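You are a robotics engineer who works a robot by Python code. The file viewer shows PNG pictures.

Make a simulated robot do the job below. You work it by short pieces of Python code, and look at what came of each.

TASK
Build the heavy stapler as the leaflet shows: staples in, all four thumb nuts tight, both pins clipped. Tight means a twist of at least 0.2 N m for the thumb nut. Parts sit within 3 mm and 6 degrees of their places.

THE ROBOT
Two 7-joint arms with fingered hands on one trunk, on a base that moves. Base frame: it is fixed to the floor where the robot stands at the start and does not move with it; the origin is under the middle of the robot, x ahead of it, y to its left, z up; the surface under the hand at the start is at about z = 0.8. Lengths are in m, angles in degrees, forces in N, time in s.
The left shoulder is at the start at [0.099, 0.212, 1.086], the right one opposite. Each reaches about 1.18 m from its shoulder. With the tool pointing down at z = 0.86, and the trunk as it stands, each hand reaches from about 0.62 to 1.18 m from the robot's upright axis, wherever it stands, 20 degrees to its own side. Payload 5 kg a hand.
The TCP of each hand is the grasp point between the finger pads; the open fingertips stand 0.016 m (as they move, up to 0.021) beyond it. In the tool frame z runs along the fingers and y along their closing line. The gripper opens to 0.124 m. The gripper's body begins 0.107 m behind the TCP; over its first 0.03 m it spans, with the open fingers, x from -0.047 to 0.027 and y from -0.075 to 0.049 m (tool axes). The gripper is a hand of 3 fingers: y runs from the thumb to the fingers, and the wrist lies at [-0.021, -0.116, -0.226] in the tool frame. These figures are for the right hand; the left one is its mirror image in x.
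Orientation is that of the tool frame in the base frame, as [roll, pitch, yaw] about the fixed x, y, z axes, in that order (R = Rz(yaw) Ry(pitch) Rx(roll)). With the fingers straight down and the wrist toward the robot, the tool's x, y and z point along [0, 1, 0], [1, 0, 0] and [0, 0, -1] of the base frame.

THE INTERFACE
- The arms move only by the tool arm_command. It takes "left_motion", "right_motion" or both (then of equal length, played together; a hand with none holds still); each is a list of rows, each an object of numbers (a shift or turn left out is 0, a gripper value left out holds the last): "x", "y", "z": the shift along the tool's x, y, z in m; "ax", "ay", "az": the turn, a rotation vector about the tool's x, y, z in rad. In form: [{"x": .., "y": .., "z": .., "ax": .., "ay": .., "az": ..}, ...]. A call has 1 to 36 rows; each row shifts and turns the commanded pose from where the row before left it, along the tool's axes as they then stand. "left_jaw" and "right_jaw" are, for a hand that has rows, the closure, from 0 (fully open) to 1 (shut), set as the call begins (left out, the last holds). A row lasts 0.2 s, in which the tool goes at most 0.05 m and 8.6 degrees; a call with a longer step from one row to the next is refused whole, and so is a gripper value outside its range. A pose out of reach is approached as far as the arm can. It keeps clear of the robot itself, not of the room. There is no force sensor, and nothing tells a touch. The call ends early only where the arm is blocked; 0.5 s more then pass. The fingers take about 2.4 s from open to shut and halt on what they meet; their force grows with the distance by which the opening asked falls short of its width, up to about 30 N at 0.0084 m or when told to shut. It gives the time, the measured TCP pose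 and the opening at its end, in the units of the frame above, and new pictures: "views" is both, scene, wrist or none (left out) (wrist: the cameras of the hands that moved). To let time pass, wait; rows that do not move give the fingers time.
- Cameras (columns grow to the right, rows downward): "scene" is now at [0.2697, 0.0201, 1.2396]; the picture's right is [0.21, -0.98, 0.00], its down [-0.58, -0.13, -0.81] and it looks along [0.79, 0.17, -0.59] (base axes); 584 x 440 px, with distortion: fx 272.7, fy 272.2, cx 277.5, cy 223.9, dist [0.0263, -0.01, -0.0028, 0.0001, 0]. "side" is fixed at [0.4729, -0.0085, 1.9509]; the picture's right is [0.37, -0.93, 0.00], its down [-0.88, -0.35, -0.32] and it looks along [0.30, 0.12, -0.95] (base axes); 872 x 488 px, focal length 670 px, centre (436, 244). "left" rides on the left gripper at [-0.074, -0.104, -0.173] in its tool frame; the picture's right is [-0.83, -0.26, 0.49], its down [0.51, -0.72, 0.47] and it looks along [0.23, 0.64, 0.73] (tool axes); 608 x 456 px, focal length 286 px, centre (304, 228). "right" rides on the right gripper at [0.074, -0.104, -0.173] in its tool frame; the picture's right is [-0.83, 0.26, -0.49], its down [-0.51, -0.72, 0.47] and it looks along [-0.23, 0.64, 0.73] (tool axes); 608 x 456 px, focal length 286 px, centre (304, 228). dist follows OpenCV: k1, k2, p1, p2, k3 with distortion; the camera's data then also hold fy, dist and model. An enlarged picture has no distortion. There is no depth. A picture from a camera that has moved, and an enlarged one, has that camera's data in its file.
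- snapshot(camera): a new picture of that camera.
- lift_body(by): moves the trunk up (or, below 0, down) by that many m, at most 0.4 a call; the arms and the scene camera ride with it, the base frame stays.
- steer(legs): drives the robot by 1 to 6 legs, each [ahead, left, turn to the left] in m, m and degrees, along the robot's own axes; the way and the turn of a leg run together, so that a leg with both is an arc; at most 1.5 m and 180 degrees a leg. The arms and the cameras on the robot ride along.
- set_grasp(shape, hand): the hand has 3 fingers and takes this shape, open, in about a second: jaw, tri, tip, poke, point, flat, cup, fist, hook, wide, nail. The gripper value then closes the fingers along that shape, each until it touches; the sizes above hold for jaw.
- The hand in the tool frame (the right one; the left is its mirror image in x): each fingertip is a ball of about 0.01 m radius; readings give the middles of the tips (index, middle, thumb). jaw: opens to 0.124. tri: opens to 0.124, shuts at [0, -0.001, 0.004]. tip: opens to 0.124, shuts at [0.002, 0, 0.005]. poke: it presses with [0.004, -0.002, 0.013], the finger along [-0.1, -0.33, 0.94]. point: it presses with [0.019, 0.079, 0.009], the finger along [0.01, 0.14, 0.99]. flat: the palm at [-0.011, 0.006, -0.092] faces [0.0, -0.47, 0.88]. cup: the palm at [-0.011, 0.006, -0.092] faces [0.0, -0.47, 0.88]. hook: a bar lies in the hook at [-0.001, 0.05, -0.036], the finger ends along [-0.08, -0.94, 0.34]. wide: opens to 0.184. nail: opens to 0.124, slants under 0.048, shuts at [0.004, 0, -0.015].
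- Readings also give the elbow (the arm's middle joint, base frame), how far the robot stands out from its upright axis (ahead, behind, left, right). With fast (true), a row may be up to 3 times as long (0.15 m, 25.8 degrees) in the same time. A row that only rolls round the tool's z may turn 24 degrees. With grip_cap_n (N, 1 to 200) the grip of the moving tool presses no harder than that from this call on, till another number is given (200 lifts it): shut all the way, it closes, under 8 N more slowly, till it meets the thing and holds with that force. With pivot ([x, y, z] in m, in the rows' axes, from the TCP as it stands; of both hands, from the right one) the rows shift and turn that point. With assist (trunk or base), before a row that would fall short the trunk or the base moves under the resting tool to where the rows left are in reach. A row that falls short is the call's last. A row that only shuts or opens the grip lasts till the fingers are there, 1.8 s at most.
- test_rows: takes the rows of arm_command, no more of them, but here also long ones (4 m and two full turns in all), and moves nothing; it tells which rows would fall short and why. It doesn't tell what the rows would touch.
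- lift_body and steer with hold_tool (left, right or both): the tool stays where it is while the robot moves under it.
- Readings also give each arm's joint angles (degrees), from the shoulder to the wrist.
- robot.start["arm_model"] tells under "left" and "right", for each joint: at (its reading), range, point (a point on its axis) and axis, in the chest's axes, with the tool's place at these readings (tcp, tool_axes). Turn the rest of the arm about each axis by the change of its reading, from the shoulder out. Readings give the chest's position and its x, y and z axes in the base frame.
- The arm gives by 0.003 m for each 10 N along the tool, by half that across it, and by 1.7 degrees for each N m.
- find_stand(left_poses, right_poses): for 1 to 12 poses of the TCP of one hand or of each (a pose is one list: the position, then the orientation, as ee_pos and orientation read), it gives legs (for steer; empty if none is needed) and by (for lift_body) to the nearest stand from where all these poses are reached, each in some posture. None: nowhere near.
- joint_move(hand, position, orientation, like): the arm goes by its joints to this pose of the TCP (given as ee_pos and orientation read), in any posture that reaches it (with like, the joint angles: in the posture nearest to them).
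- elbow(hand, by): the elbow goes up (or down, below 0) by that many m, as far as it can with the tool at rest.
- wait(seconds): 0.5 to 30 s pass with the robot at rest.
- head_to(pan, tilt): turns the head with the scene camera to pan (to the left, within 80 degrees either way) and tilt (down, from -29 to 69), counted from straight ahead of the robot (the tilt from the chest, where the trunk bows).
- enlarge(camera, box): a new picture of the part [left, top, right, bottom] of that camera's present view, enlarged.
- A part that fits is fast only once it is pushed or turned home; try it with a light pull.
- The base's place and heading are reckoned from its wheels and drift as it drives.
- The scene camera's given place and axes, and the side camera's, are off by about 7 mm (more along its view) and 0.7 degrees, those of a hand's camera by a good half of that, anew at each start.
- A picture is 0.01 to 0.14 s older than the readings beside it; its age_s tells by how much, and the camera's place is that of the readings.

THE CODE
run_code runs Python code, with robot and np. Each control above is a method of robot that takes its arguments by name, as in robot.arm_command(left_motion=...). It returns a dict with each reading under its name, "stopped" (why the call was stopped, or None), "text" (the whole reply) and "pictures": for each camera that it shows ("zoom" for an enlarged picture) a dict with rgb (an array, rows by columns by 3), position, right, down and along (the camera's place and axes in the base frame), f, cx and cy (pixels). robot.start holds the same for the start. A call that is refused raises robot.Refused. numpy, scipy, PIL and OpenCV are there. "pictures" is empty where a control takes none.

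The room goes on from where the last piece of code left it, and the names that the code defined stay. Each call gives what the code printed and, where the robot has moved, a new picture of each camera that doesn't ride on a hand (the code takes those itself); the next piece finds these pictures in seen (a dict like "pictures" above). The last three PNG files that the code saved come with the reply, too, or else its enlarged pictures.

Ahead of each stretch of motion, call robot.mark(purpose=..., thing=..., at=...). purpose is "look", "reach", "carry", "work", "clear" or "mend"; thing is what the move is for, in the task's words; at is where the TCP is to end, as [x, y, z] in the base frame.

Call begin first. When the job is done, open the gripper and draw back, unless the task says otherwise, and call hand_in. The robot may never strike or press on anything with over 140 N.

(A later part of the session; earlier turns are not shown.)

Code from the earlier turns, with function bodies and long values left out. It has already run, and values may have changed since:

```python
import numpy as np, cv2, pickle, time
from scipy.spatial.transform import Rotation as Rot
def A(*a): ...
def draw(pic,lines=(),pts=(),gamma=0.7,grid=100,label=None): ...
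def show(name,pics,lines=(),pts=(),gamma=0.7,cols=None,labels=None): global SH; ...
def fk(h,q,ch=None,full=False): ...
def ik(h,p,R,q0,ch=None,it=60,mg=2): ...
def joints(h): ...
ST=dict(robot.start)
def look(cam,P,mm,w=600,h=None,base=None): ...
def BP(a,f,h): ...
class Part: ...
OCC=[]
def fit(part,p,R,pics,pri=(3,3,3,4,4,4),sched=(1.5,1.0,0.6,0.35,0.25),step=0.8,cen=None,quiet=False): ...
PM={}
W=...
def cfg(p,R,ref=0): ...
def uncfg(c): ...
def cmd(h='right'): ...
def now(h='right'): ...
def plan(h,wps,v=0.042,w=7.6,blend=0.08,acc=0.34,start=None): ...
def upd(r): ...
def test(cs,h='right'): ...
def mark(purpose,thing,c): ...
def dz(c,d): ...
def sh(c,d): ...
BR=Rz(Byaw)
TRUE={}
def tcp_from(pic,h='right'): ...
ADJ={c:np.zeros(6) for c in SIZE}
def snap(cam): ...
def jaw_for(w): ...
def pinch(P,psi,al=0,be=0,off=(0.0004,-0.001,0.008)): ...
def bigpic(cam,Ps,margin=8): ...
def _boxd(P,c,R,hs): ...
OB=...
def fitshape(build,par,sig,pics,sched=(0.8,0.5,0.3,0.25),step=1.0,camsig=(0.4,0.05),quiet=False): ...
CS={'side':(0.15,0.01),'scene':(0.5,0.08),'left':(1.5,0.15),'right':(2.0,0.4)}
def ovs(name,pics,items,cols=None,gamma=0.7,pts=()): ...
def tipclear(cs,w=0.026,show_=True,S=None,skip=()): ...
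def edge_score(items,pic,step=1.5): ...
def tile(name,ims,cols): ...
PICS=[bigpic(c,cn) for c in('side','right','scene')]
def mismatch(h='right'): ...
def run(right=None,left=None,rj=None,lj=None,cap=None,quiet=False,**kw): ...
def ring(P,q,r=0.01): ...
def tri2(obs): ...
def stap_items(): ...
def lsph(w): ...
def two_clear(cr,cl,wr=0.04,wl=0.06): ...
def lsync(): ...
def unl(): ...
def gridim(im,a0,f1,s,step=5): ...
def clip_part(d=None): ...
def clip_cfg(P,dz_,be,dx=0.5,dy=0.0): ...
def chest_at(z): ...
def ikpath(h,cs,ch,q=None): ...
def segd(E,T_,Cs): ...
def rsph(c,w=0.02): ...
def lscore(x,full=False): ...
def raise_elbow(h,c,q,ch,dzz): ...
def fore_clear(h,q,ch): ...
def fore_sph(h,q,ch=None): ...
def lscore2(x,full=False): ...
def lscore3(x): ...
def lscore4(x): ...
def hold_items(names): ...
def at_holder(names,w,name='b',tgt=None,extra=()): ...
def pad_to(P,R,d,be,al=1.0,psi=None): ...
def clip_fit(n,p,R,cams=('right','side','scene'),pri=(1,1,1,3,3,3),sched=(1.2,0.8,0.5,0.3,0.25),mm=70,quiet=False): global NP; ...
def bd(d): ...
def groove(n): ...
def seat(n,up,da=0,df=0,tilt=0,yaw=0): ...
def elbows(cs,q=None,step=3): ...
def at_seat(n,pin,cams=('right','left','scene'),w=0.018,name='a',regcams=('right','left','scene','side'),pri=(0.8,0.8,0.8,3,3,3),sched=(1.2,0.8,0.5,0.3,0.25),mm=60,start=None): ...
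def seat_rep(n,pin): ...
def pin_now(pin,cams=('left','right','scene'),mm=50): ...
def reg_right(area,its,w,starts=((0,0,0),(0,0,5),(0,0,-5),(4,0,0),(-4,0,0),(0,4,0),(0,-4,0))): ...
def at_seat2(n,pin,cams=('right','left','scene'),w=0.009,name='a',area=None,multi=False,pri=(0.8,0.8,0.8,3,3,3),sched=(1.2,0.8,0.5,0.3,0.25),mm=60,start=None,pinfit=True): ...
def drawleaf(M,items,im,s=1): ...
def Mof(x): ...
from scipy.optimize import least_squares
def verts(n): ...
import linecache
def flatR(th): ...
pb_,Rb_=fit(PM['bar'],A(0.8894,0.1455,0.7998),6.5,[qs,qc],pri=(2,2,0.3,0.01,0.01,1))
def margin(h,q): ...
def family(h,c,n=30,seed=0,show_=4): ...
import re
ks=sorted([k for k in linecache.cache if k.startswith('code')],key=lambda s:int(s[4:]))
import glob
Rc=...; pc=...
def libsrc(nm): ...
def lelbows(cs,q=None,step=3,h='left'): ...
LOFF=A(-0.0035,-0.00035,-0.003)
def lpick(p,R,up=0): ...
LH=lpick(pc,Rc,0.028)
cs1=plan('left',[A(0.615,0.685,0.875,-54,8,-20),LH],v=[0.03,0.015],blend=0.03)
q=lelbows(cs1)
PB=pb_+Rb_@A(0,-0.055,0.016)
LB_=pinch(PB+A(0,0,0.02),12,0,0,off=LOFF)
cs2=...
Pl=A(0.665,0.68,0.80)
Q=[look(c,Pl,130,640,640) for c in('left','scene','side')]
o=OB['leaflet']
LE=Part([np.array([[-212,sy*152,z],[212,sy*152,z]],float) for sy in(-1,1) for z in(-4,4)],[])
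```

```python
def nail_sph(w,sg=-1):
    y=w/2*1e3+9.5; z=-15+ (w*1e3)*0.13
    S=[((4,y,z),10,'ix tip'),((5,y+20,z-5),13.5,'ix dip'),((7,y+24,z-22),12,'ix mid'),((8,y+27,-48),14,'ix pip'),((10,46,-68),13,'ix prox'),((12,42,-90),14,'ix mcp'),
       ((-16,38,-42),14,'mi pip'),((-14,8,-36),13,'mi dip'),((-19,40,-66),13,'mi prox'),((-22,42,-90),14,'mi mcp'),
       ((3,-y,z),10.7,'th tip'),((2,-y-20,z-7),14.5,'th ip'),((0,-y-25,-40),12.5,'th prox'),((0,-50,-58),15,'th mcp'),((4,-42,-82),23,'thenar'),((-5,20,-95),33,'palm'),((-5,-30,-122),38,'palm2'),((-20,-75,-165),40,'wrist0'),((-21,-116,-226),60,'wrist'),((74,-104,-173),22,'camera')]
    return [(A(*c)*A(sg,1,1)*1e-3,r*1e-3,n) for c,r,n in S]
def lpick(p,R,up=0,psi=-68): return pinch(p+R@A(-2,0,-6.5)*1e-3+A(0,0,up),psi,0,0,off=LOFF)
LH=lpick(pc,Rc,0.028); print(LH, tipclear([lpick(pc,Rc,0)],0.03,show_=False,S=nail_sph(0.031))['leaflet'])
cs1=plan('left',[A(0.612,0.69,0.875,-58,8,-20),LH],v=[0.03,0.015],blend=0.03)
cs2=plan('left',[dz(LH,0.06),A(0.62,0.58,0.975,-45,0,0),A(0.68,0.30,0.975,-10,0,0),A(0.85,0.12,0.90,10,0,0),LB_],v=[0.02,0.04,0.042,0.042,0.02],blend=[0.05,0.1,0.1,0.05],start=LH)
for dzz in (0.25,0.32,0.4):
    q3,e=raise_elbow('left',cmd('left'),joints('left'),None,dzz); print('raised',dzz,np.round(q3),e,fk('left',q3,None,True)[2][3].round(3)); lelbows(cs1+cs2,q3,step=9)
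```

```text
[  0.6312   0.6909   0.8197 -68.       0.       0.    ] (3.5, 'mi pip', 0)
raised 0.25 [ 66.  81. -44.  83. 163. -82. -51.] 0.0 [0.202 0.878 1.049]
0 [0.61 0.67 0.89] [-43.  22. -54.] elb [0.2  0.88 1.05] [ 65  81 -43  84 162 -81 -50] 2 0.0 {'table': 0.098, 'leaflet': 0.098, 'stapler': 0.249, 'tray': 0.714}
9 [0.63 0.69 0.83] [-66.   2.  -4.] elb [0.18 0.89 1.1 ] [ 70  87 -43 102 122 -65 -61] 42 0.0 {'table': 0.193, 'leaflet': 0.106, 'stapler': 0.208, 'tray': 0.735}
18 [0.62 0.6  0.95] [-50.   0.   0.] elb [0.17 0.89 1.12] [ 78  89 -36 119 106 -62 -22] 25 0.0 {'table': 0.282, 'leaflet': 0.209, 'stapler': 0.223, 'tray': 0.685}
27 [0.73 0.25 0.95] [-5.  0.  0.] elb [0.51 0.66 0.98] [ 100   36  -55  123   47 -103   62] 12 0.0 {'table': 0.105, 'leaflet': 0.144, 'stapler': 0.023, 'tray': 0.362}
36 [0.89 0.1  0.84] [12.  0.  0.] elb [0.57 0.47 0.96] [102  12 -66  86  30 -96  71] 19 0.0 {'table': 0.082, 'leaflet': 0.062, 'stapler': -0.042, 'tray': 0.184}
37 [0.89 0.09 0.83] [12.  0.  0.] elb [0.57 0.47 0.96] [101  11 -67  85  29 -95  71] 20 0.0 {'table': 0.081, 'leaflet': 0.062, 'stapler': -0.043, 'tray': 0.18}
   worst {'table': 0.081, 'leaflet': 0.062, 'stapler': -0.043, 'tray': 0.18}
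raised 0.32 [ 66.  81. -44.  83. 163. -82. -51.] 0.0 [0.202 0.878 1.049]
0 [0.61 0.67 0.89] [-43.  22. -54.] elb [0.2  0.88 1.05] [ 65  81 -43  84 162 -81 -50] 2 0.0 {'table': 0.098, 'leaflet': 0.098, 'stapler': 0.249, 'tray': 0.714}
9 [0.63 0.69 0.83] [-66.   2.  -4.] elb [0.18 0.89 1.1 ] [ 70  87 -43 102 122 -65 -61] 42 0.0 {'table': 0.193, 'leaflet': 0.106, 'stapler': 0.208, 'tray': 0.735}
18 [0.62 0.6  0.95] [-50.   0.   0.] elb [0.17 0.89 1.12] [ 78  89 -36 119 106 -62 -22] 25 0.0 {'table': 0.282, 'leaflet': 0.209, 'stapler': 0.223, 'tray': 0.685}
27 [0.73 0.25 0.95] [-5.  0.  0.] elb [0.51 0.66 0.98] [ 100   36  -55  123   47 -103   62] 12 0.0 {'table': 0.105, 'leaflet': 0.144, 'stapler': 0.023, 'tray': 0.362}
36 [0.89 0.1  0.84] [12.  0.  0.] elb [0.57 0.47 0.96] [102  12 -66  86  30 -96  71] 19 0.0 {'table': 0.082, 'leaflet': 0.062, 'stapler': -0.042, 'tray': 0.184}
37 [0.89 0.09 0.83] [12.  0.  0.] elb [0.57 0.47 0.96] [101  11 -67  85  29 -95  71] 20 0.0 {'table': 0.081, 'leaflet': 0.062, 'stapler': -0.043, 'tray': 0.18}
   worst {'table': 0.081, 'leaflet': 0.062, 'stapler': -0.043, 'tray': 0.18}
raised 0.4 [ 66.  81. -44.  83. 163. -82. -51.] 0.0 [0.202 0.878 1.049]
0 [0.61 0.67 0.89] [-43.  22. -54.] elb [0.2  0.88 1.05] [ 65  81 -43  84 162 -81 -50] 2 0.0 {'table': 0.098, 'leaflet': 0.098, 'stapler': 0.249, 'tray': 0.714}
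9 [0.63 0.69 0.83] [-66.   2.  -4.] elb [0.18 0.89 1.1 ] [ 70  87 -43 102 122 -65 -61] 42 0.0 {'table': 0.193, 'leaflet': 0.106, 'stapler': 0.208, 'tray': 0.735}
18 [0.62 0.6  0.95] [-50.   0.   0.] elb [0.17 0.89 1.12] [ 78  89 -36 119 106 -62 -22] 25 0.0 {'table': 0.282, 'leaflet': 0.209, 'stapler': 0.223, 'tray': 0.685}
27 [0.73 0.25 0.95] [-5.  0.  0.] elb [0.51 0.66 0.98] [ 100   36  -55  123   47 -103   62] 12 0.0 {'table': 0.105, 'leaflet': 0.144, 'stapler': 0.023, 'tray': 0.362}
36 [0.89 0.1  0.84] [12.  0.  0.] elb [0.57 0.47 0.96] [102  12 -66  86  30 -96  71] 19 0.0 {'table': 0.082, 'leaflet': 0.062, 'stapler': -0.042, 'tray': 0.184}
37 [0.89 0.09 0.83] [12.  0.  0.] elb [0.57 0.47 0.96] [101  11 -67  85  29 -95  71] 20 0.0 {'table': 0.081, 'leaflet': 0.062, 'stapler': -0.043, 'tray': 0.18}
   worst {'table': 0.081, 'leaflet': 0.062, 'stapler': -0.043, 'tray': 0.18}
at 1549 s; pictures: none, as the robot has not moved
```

```python
best=[]
for be in(-8,8):
    c=pinch(pc+Rc@A(-2,0,-6.5)*1e-3,-67,0,be,off=LOFF); best.append((tipclear([c],0.03,show_=False,S=nail_sph(0.031))['leaflet'],be))
print(best); LBE=max(best)[1]
def lpick(p,R,up=0,psi=-67): return pinch(p+R@A(-2,0,-6.5)*1e-3+A(0,0,up),psi,0,LBE,off=LOFF)
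LH=lpick(pc,Rc,0.028)
cs1=plan('left',[A(0.607,0.69,0.878,-58,8,-24),LH],v=[0.03,0.014],blend=0.03)
cl=[tipclear([c],0,show_=False,S=lsph(max(0.03,0.124-0.009*max(0,k-1))))['leaflet'][0] for k,c in enumerate(cs1)]; print(cl); r=test(cs1,'left')
assert min(cl)>8 and 'every row' in r['text']
mark('mend','fallen clip',lpick(pc,Rc,0))
r=upd(robot.set_grasp(shape='nail',hand='left'))
run(left=cs1,lj=jaw_for(0.030)); print(ST['left_fingertips'],ST['left_gripper_width'])
TRUE['left']=uncfg(now('left')); OCC.clear()
ovs('a',[look(c,pc+A(0,0,0.015),110,640,640) for c in('left','scene','side')],[(PM['clip'],pc,Rc)],cols=3,pts=np.array(ST['left_fingertips'])@TRUE['left'][1].T+TRUE['left'][0])
```

```text
[((-2.7, 'mi pip', 0), -8), ((6.7, 'ix dip', 0), 8)]
[28.2, 30.7, 35.1, 40.8, 46.9, 48.7, 43.7, 34.4, 24.6, 16.5, 12.2, 11.7]
12 rows: every row is in reach
left fingertips at the last pose, as now bent (base frame): [[0.642, 0.657, 0.818], [0.63, 0.697, 0.882], [0.611, 0.729, 0.82]]
left at [0.6324 0.6904 0.8182] [-67.2  -0.1   7.6] err mm/deg [ 0.8 -0.7 -2.  -0.2 -0.1 -0.4] w 0.0302 q [ 35  60  15 108  91 -86 -56] elb [0.16 0.83 0.9 ] t 1553.2
[[-0.005, 0.0235, -0.0158], [0.0127, -0.0049, -0.0583], [-0.0033, -0.0262, -0.0168]] 0.0302
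at 1553 s; pictures: scene, side, a.png
```

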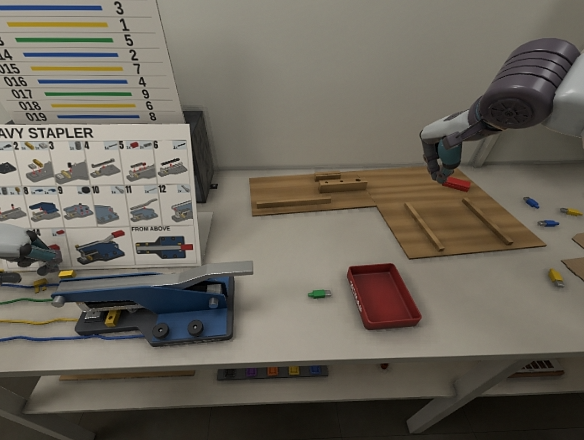

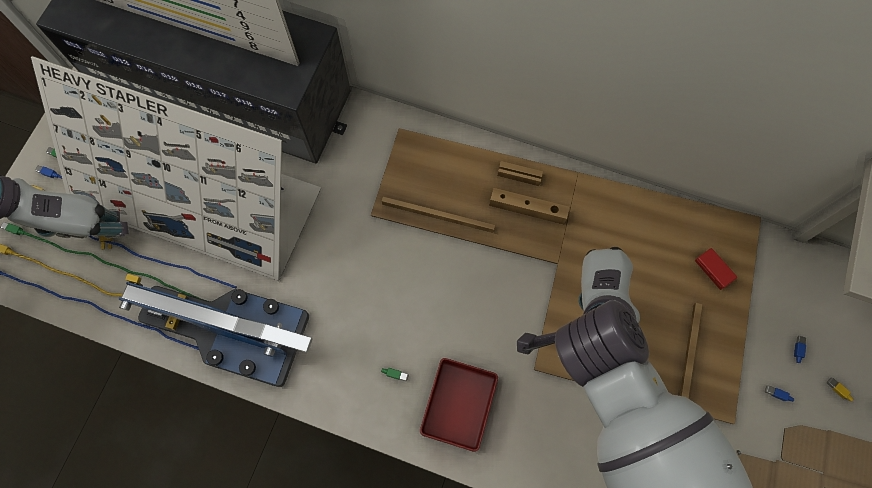

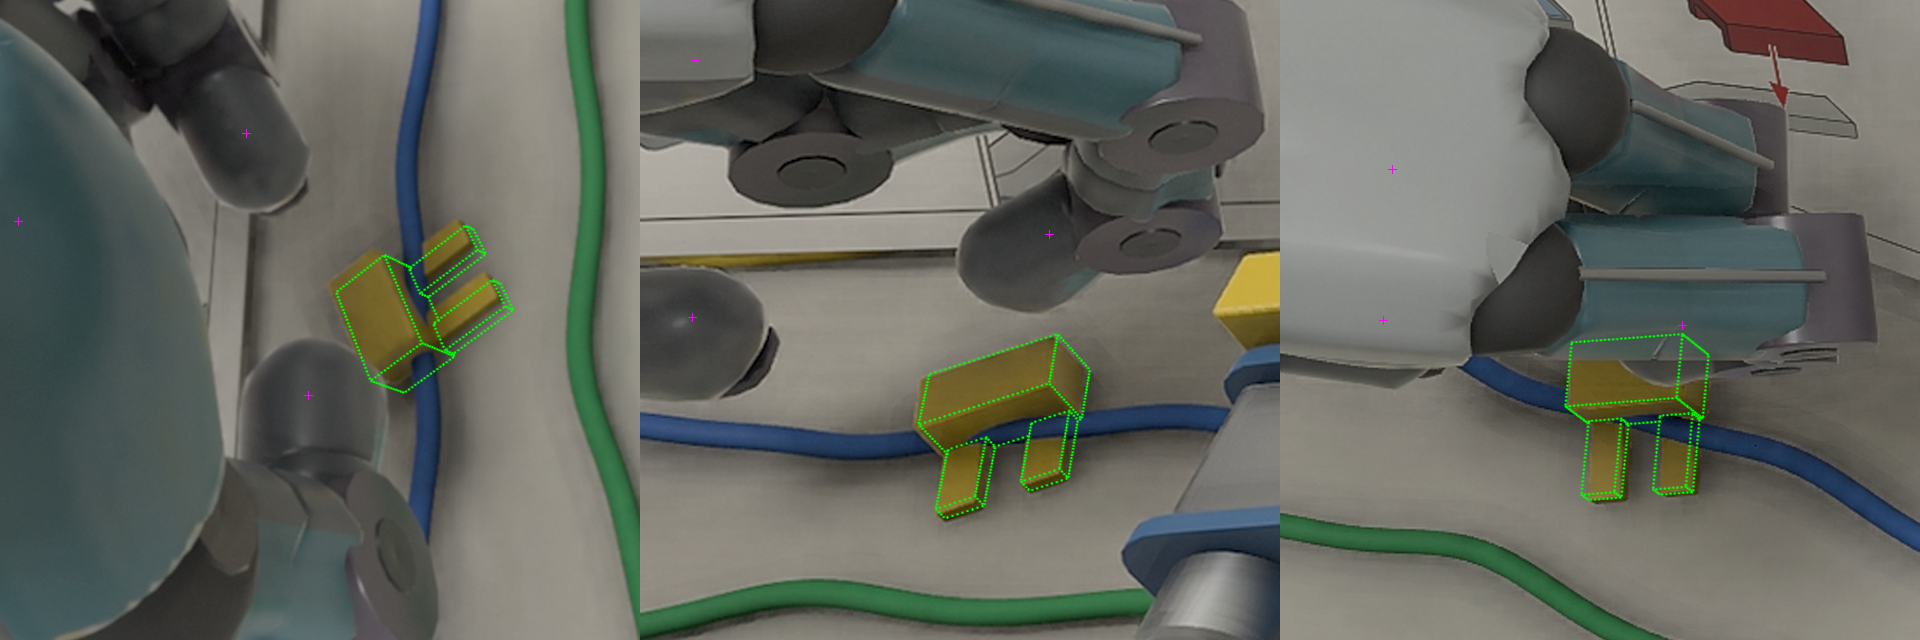

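```python
def occ_left(w):
    OCC.clear(); p,R=TRUE['left']
    for t,r,n in nail_sph(w):
        if n!='camera': OCC.append((p+R@t,r*1.05))
def reg_left(area,its,occ,starts=((0,0,0),),tp0=None,sig=None):
    b=snap('left'); tp,tR=uncfg(now('left')) if tp0 is None else tp0; q=bigpic('left',area); best=None
    def adj_l(tp,tR):
        def res(x):
            b.adj=x; p,R=tcp_from(b,'left'); return np.r_[(p-tp)*1e3,np.degrees(Rot.from_matrix(R@tR.T).as_rotvec())]
        return least_squares(res,np.zeros(6),x_scale=1e-3).x
    for s in starts:
        TRUE['left']=(tp+A(*s)*1e-3,tR); occ(); q.adj=adj_l(*TRUE['left'])
        try: o,ad=fitshape(lambda d:its,{},{},[q],sched=(3,2,1.2,0.7,0.4,0.25),step=1.0,camsig=[sig or CS['left']],quiet=True)
        except Exception as e: print(e); continue
        q.adj=ad[0]; sc=edge_score(its,q)
        if best is None or sc[0]>best[0][0]: best=(sc,ad[0])
    q.adj=best[1]; ADJ['left']=best[1].copy(); TRUE['left']=tcp_from(q,'left'); occ(); print('   left',best[0],'true-cmd',np.round((cfg(*TRUE['left'],cmd('left')[3])-cmd('left'))*A(1e3,1e3,1e3,1,1,1),1)); return q
print(CS)
its=stap_items()+[(PM['pin'],*W['pin1']),(PM['clip'],*W['clip2']),(PM['clip'],pc,Rc)]
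area=[pc+A(0.02,0.02,0),pc+A(-0.04,0.02,0),BP(30,95,100),BP(-35,95,100),BP(-35,95,-15),BP(35,95,-15),BP(60,-100,0)]
q=reg_left(area,its,lambda:occ_left(0.03),starts=((0,0,0),(0,4,0),(0,7,0),(0,4,3),(0,4,-3),(3,4,0)))
tp,tR=TRUE['left']; ft=np.array(ST['left_fingertips']); T=ft@tR.T+tp
print('tips in clip',np.round((T[[0,2]]-pc)@Rc*1e3,1))
ovs('a',[q.around(pc+A(-0.03,-0.06,0.02),260,640,640)]+[look(c,pc+A(0,0,0.015),110,640,640) for c in('left','scene')],its,cols=3,pts=T)
```

```text
{'side': (0.15, 0.01), 'scene': (0.5, 0.08), 'left': (1.5, 0.15), 'right': (2.0, 0.4)}
   left (np.float32(539.5929), np.int64(2344)) true-cmd [-1.9  2.8 -0.2 -0.1 -0.2 -0.4]
tips in clip [[ 38.1  20.3 -12.9]
 [ 39.6 -29.2  -8.5]]
at 1553 s; pictures: a.png
```

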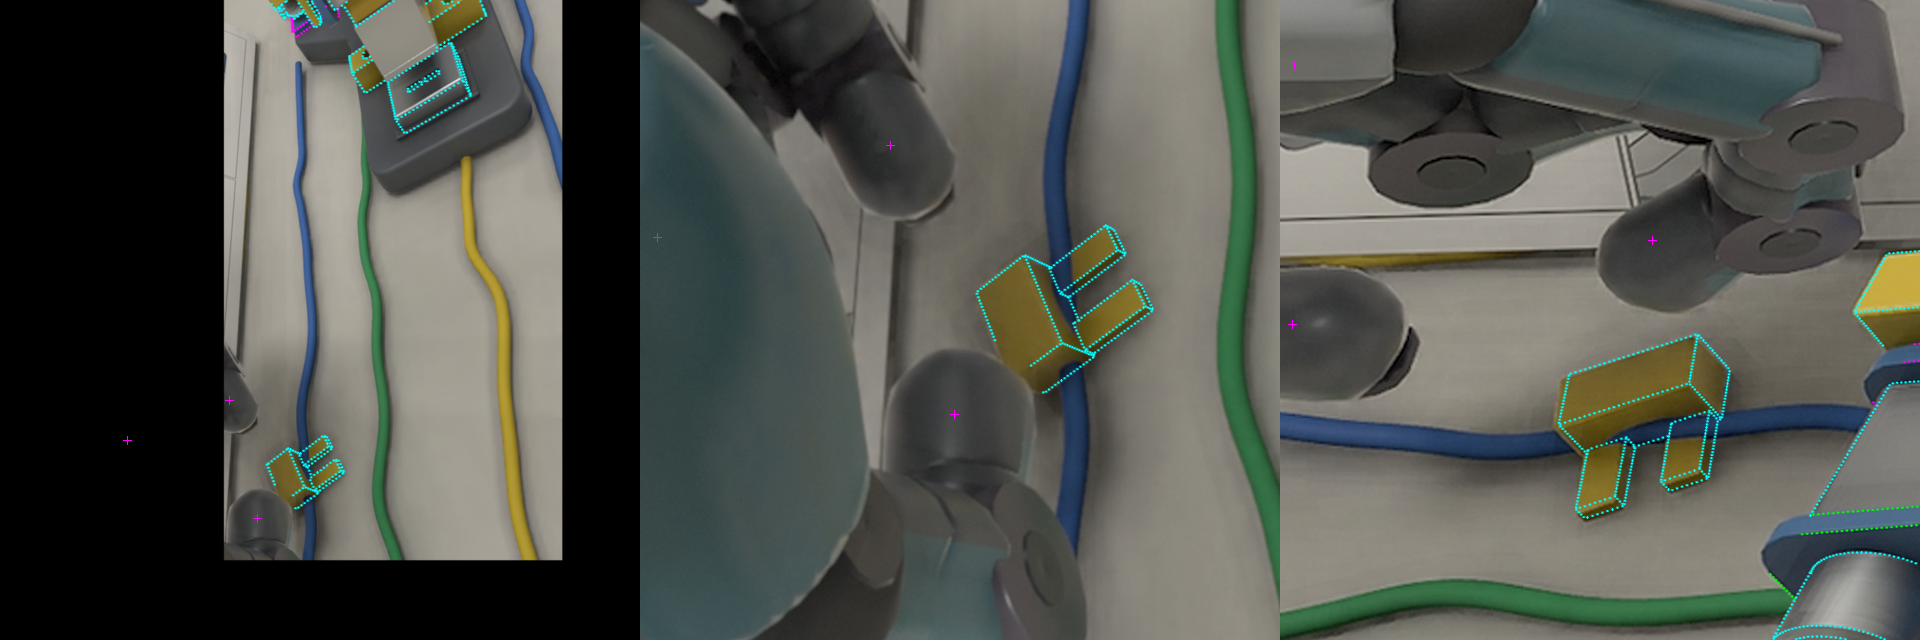

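```python
q1,q2=[look(c,pc+A(0,0,0.015),110,640,640) for c in('left','scene')]
Bi,e1=tri2([(q1,(260,167)),(q2,(378,255))]); Bt,e2=tri2([(q1,(320,420)),(q2,(65,332))]); print(e1,e2)
print('balls in clip',np.round((np.array([Bi,Bt])-pc)@Rc*1e3,1)); print('in tool',np.round((np.array([Bi,Bt])-tp)@tR*1e3,1))
tile('a',[draw(q,[ring(Bi,q,0.0093),ring(Bt,q,0.0107)],(),0.7) for q in [look(c,pc+A(0,0,0.025),90,900) for c in ('left','scene')]],2)
```

```text
0.31119842906197975 0.22989306413013652
balls in clip [[ 33.8  18.8 -11.1]
 [ 32.5 -26.4  -4.9]]
in tool [[ -4.   21.9 -11.2]
 [ -0.9 -23.6  -9.2]]
at 1553 s; pictures: a.png
```

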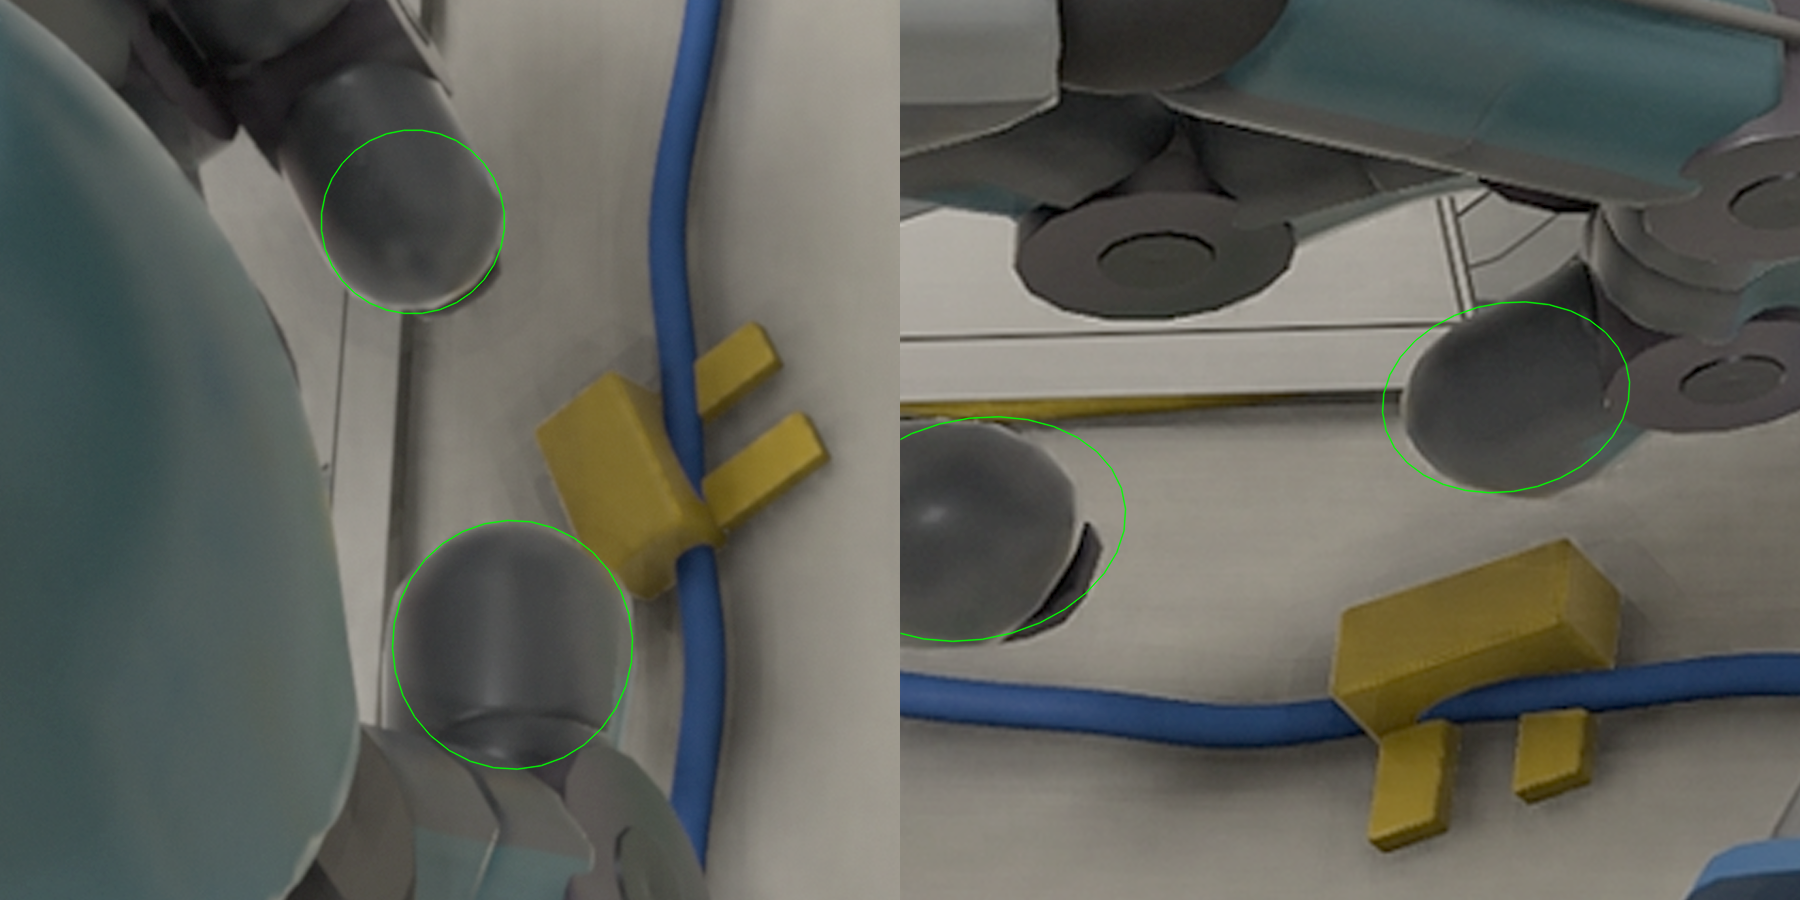

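```python
lsync(); c0=cmd('left'); d=Rc[:,1]*0.003+Rc[:,2]*0.0012; d[2]=0
c1=sh(c0,d+A(0,0,-0.012)); c2=sh(c0,d+A(0,0,-0.025)); c1[3]=c2[3]=-66.5
print(tipclear([dz(c2,-0.003)],0,show_=False,S=nail_sph(0.03))['leaflet'])
run(left=plan('left',[c1,c2],v=[0.008,0.005],blend=0.004))
q=reg_left(area,its,lambda:occ_left(0.03),starts=((0,0,0),(-2.5,3,2),(-2,4,0),(-3,5,3)))
tp,tR=TRUE['left']; ft=np.array(ST['left_fingertips']); T=ft@tR.T+tp
print('tips in clip',np.round((T[[0,2]]-pc)@Rc*1e3,1))
ovs('a',[look(c,pc+A(0,0,0.004),80,950,800) for c in('left','scene')],[(PM['clip'],pc,Rc)],cols=2,pts=T)
```

```text
(5.9, 'ix dip', 0)
left at [0.6337 0.6888 0.7942] [-66.6  -0.3   7.7] err mm/deg [ 1.6 -2.9 -0.8 -0.1 -0.1  0. ] w 0.0319 q [ 34  58  14 108  89 -84 -57] elb [0.16 0.82 0.89] t 1554.5
   left (np.float32(363.715), np.int64(2388)) true-cmd [ 0.4  0.3 -1.  -0.1 -0.2  0.1]
tips in clip [[ 12.5  24.7  -9.2]
 [ 13.1 -26.1  -6. ]]
at 1555 s; pictures: scene, side, a.png
```

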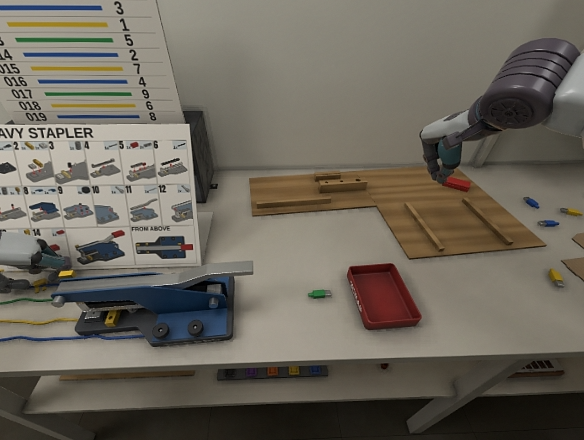

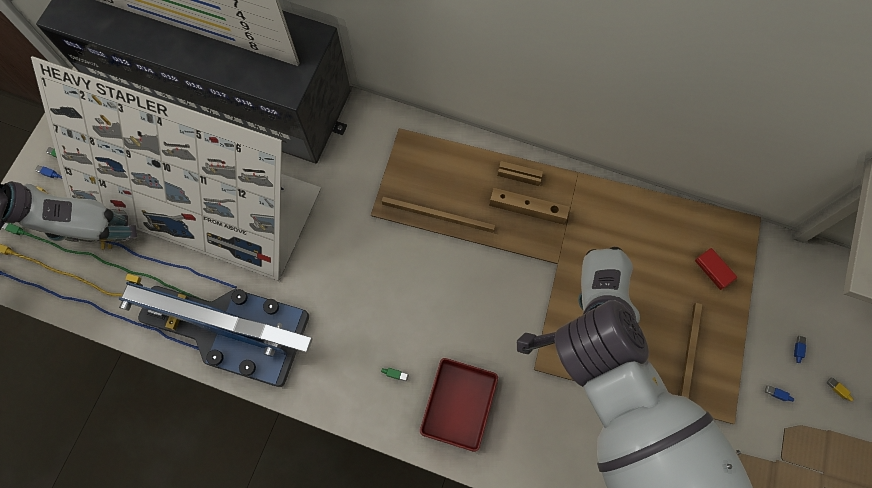

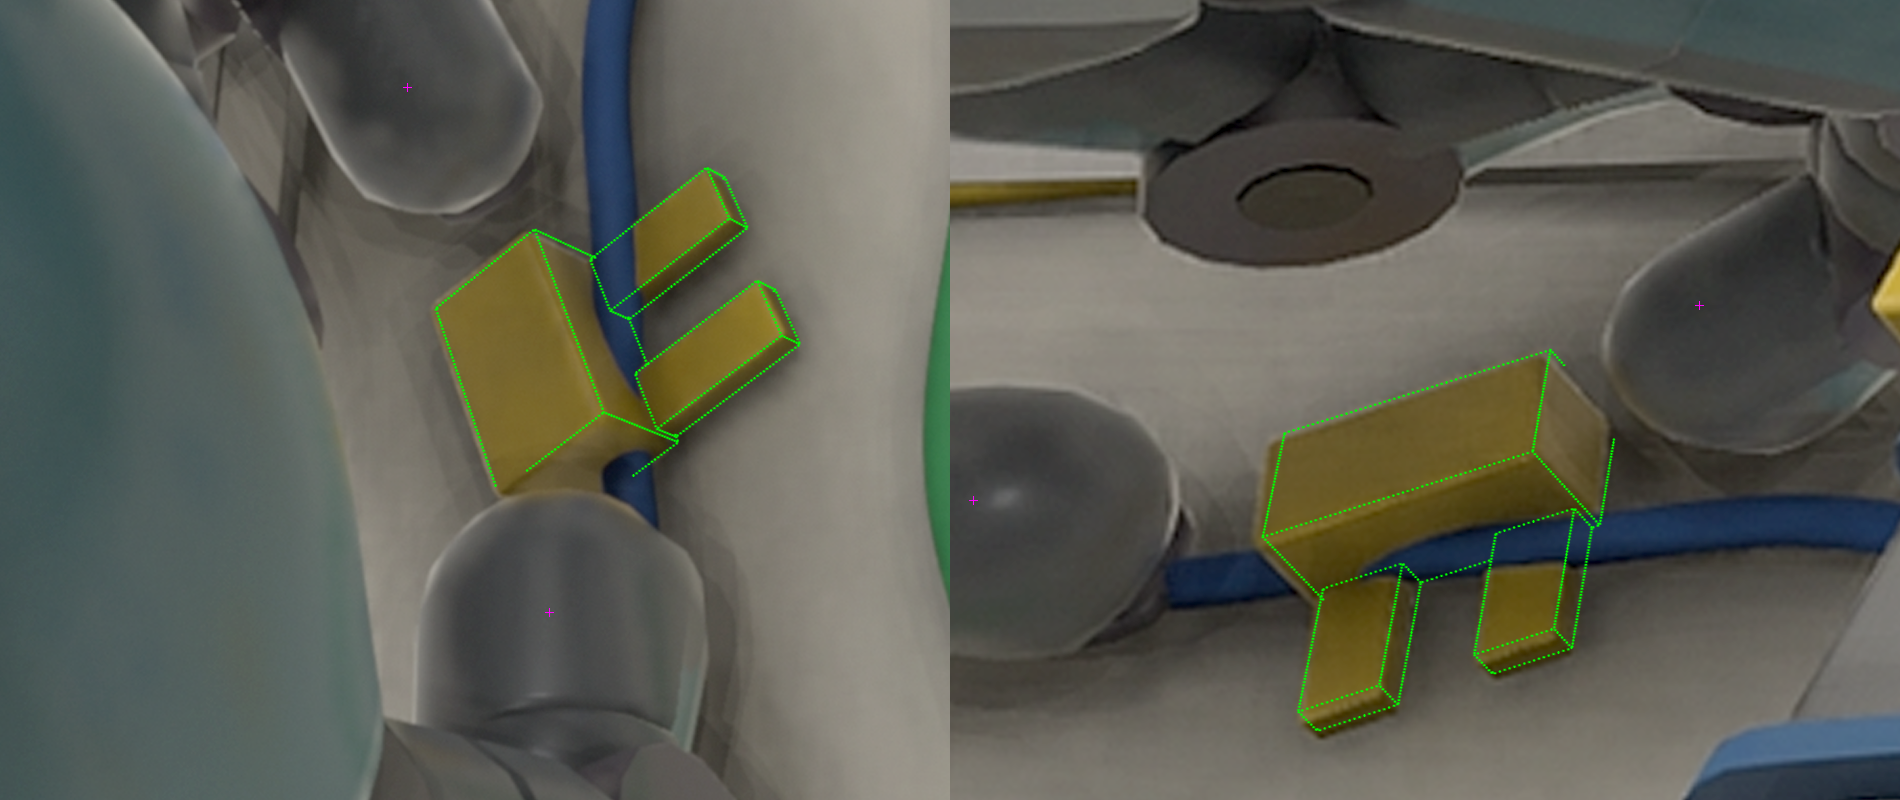

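```python
c0=cmd('left'); mark('mend','fallen clip',dz(c0,0.012))
run(left=[c0],lj=1.0,cap=5); print(ST['left_fingertips'])
w0=ST['left_gripper_width']; p1=[look(c,pc+A(0,0,0.004),70,640,500) for c in('left','scene')]
if 0.012<w0<0.026: run(left=[dz(c0,0.004),dz(c0,0.010),dz(c0,0.013)]); print(ST['left_fingertips'])
show('a',p1+[look(c,pc+A(0,0,0.012),70,640,500) for c in('left','scene')],cols=2,gamma=0.7)
```

```text
left at [0.635  0.689  0.7938] [-66.6  -0.3   7.8] err mm/deg [ 3.  -2.7 -1.2 -0.1 -0.1  0.1] w 0.0135 q [ 34  58  14 108  89 -84 -57] elb [0.16 0.82 0.89] t 1556.2
[[-0.0049, 0.0151, -0.0146], [0.0124, -0.0048, -0.0636], [-0.0032, -0.0196, -0.0159]]
left at [0.6341 0.6904 0.8058] [-66.6  -0.3   7.8] err mm/deg [ 2.  -1.3 -2.2 -0.1 -0.1  0.1] w 0.0123 q [ 35  59  14 108  90 -85 -56] elb [0.16 0.82 0.89] t 1557.1
[[-0.0059, 0.0155, -0.0144], [0.013, -0.0044, -0.0683], [-0.0032, -0.0196, -0.0159]]
at 1557 s; pictures: scene, side, a.png
```

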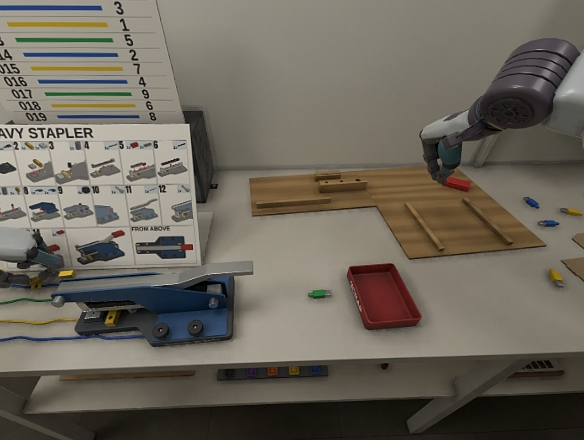

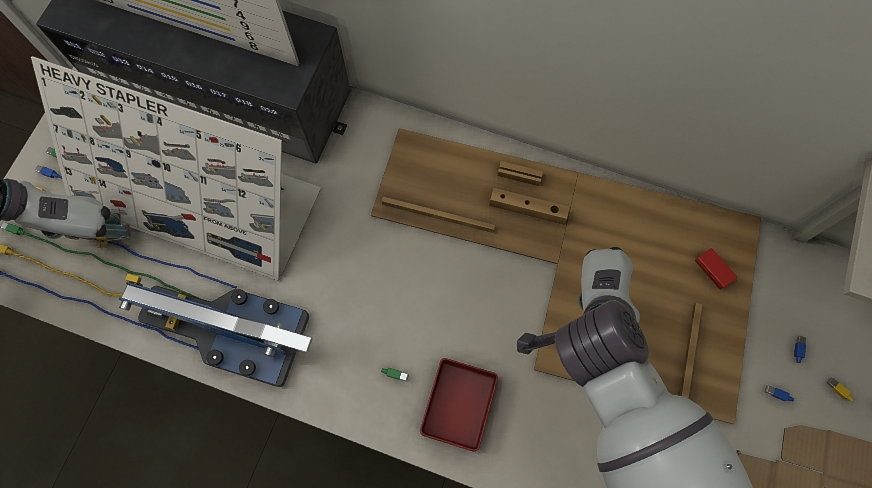

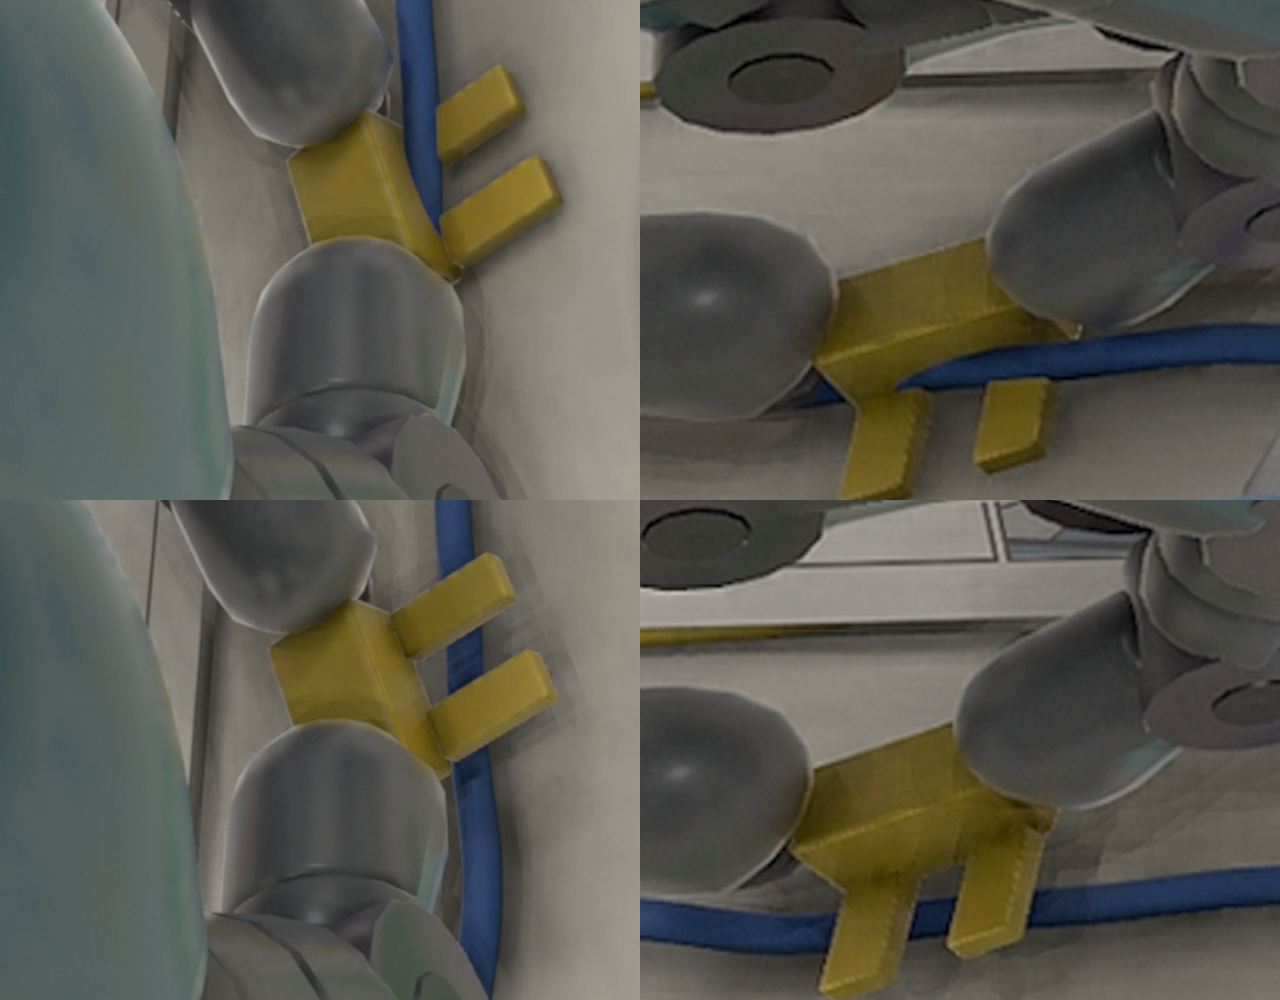

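```python
LH_={}
def lclip(p,R,cams=('left','scene'),pri=(1.5,1.5,1.5,5,5,5),w=0.015):
    occ_left(w); OCC[:]=[(c,r*(0.85 if r<0.0115 else 1)) for c,r in OCC]
    Q=[look(c,p+R@A(0,0,-0.012),60,700) for c in cams]
    p,R=fit(PM['clip'],p,R,Q,pri=pri,sched=(1.5,1.0,0.6,0.35,0.25),cen=(0,0,-6),step=0.4,quiet=True); tp,tR=TRUE['left']; W['clip1']=(p,R)
    LH_.update(p=tR.T@(p-tp),R=tR.T@R); print('   clip in left tool',np.round((LH_['p']+LH_['R']@A(0,0,-0.006))*1e3,2),np.round(np.degrees(Rot.from_matrix(LH_['R']@np.c_[A(0,0,-1),A(0,1,0),A(1,0,0)].T).as_rotvec()),1),'w',ST['left_gripper_width'],[int(edge_score([(PM['clip'],p,R)],q,0.5)[0]) for q in Q]); return p,R
def lheld(): tp,tR=TRUE['left']; return tp+tR@LH_['p'],tR@LH_['R']
def lplain(): TRUE['left']=uncfg(now('left')); b=snap('left'); b.adj=np.zeros(6); ADJ['left']=np.zeros(6); TRUE['left']=tcp_from(b,'left')
lplain(); p,R=lclip(pc+A(0.001,-0.003,0.011),Rc,cams=('left',),pri=(3,3,1,5,5,5))
pics=[look('left',p+R@A(0,0,-0.01),55,640,560)]; it0=(PM['clip'],p,R); ovs('b',pics,[it0])
c0=cmd('left'); c1=sh(c0,A(-0.008,0,0.014)); mark('mend','fallen clip',c1)
run(left=plan('left',[c1],v=0.008))
r=upd(robot.elbow(hand='left',by=0.35)); print(r['text'][:700]); print(joints('left'),mismatch('left'))
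lplain(); p,R=lclip(*lheld(),cams=('left',),pri=(1,1,1,5,5,5)); ovs('a',[look('left',p+R@A(0,0,-0.01),55,640,560),look('scene',p+R@A(0,0,-0.01),65,640,560)],[(PM['clip'],p,R)],cols=2)
```

```text
clip in left tool [-4.28 -1.92 -0.73] [ -6.1 -10.4   1.2] w 0.0123 [312]
left at [0.6266 0.6899 0.8197] [-66.6  -0.3   7.8] err mm/deg [ 2.5 -1.8 -2.3 -0.1 -0.1  0.1] w 0.0123 q [ 34  60  16 109  91 -86 -55] elb [0.15 0.83 0.9 ] t 1558.1
t: 1562.5
left_ee_pos: [0.6207, 0.6904, 0.8241]
left_orientation: [-179.8, -7.5, 23.6]
left_gripper_width: 0.0123
left_shape: nail
left_fingertips: [[-0.0059, 0.0155, -0.0144], [0.013, -0.0044, -0.0683], [-0.0032, -0.0196, -0.0159]]
left_joint angles: [-13.2, 87.5, 37.0, 108.6, 113.5, -54.3, -62.8]
left_elbow: [0.1409, 0.8868, 1.1189]
left hand out of reach, approached as far as the arm can: row 1
right_ee_pos: [0.8031, -0.1701, 0.9508]
right_orientation: [-180.0, 19.8, 103.0]
right_gripper_width: 0.0
right_shape: tip
right_fingertips: [[0.0028, 0.0078, 0.0054], [-0.0124, -0.0027, -0.0712], [-0.0007, -0.006, 0.0024]]
right_joint angles: [130.5, 65.9, -94.9, 112.5, 56.7, -69.6, 33.5]
right_el
[-13.2  87.5  37.  108.6 113.5 -54.3 -62.8] (np.float64(3.838322733981461), np.float64(0.2056668413672402))
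   clip in left tool [-4.28 -2.06 -0.95] [-7.  -9.1  1.4] w 0.0123 [313]
at 1562 s; pictures: scene, side, b.png, a.png
```

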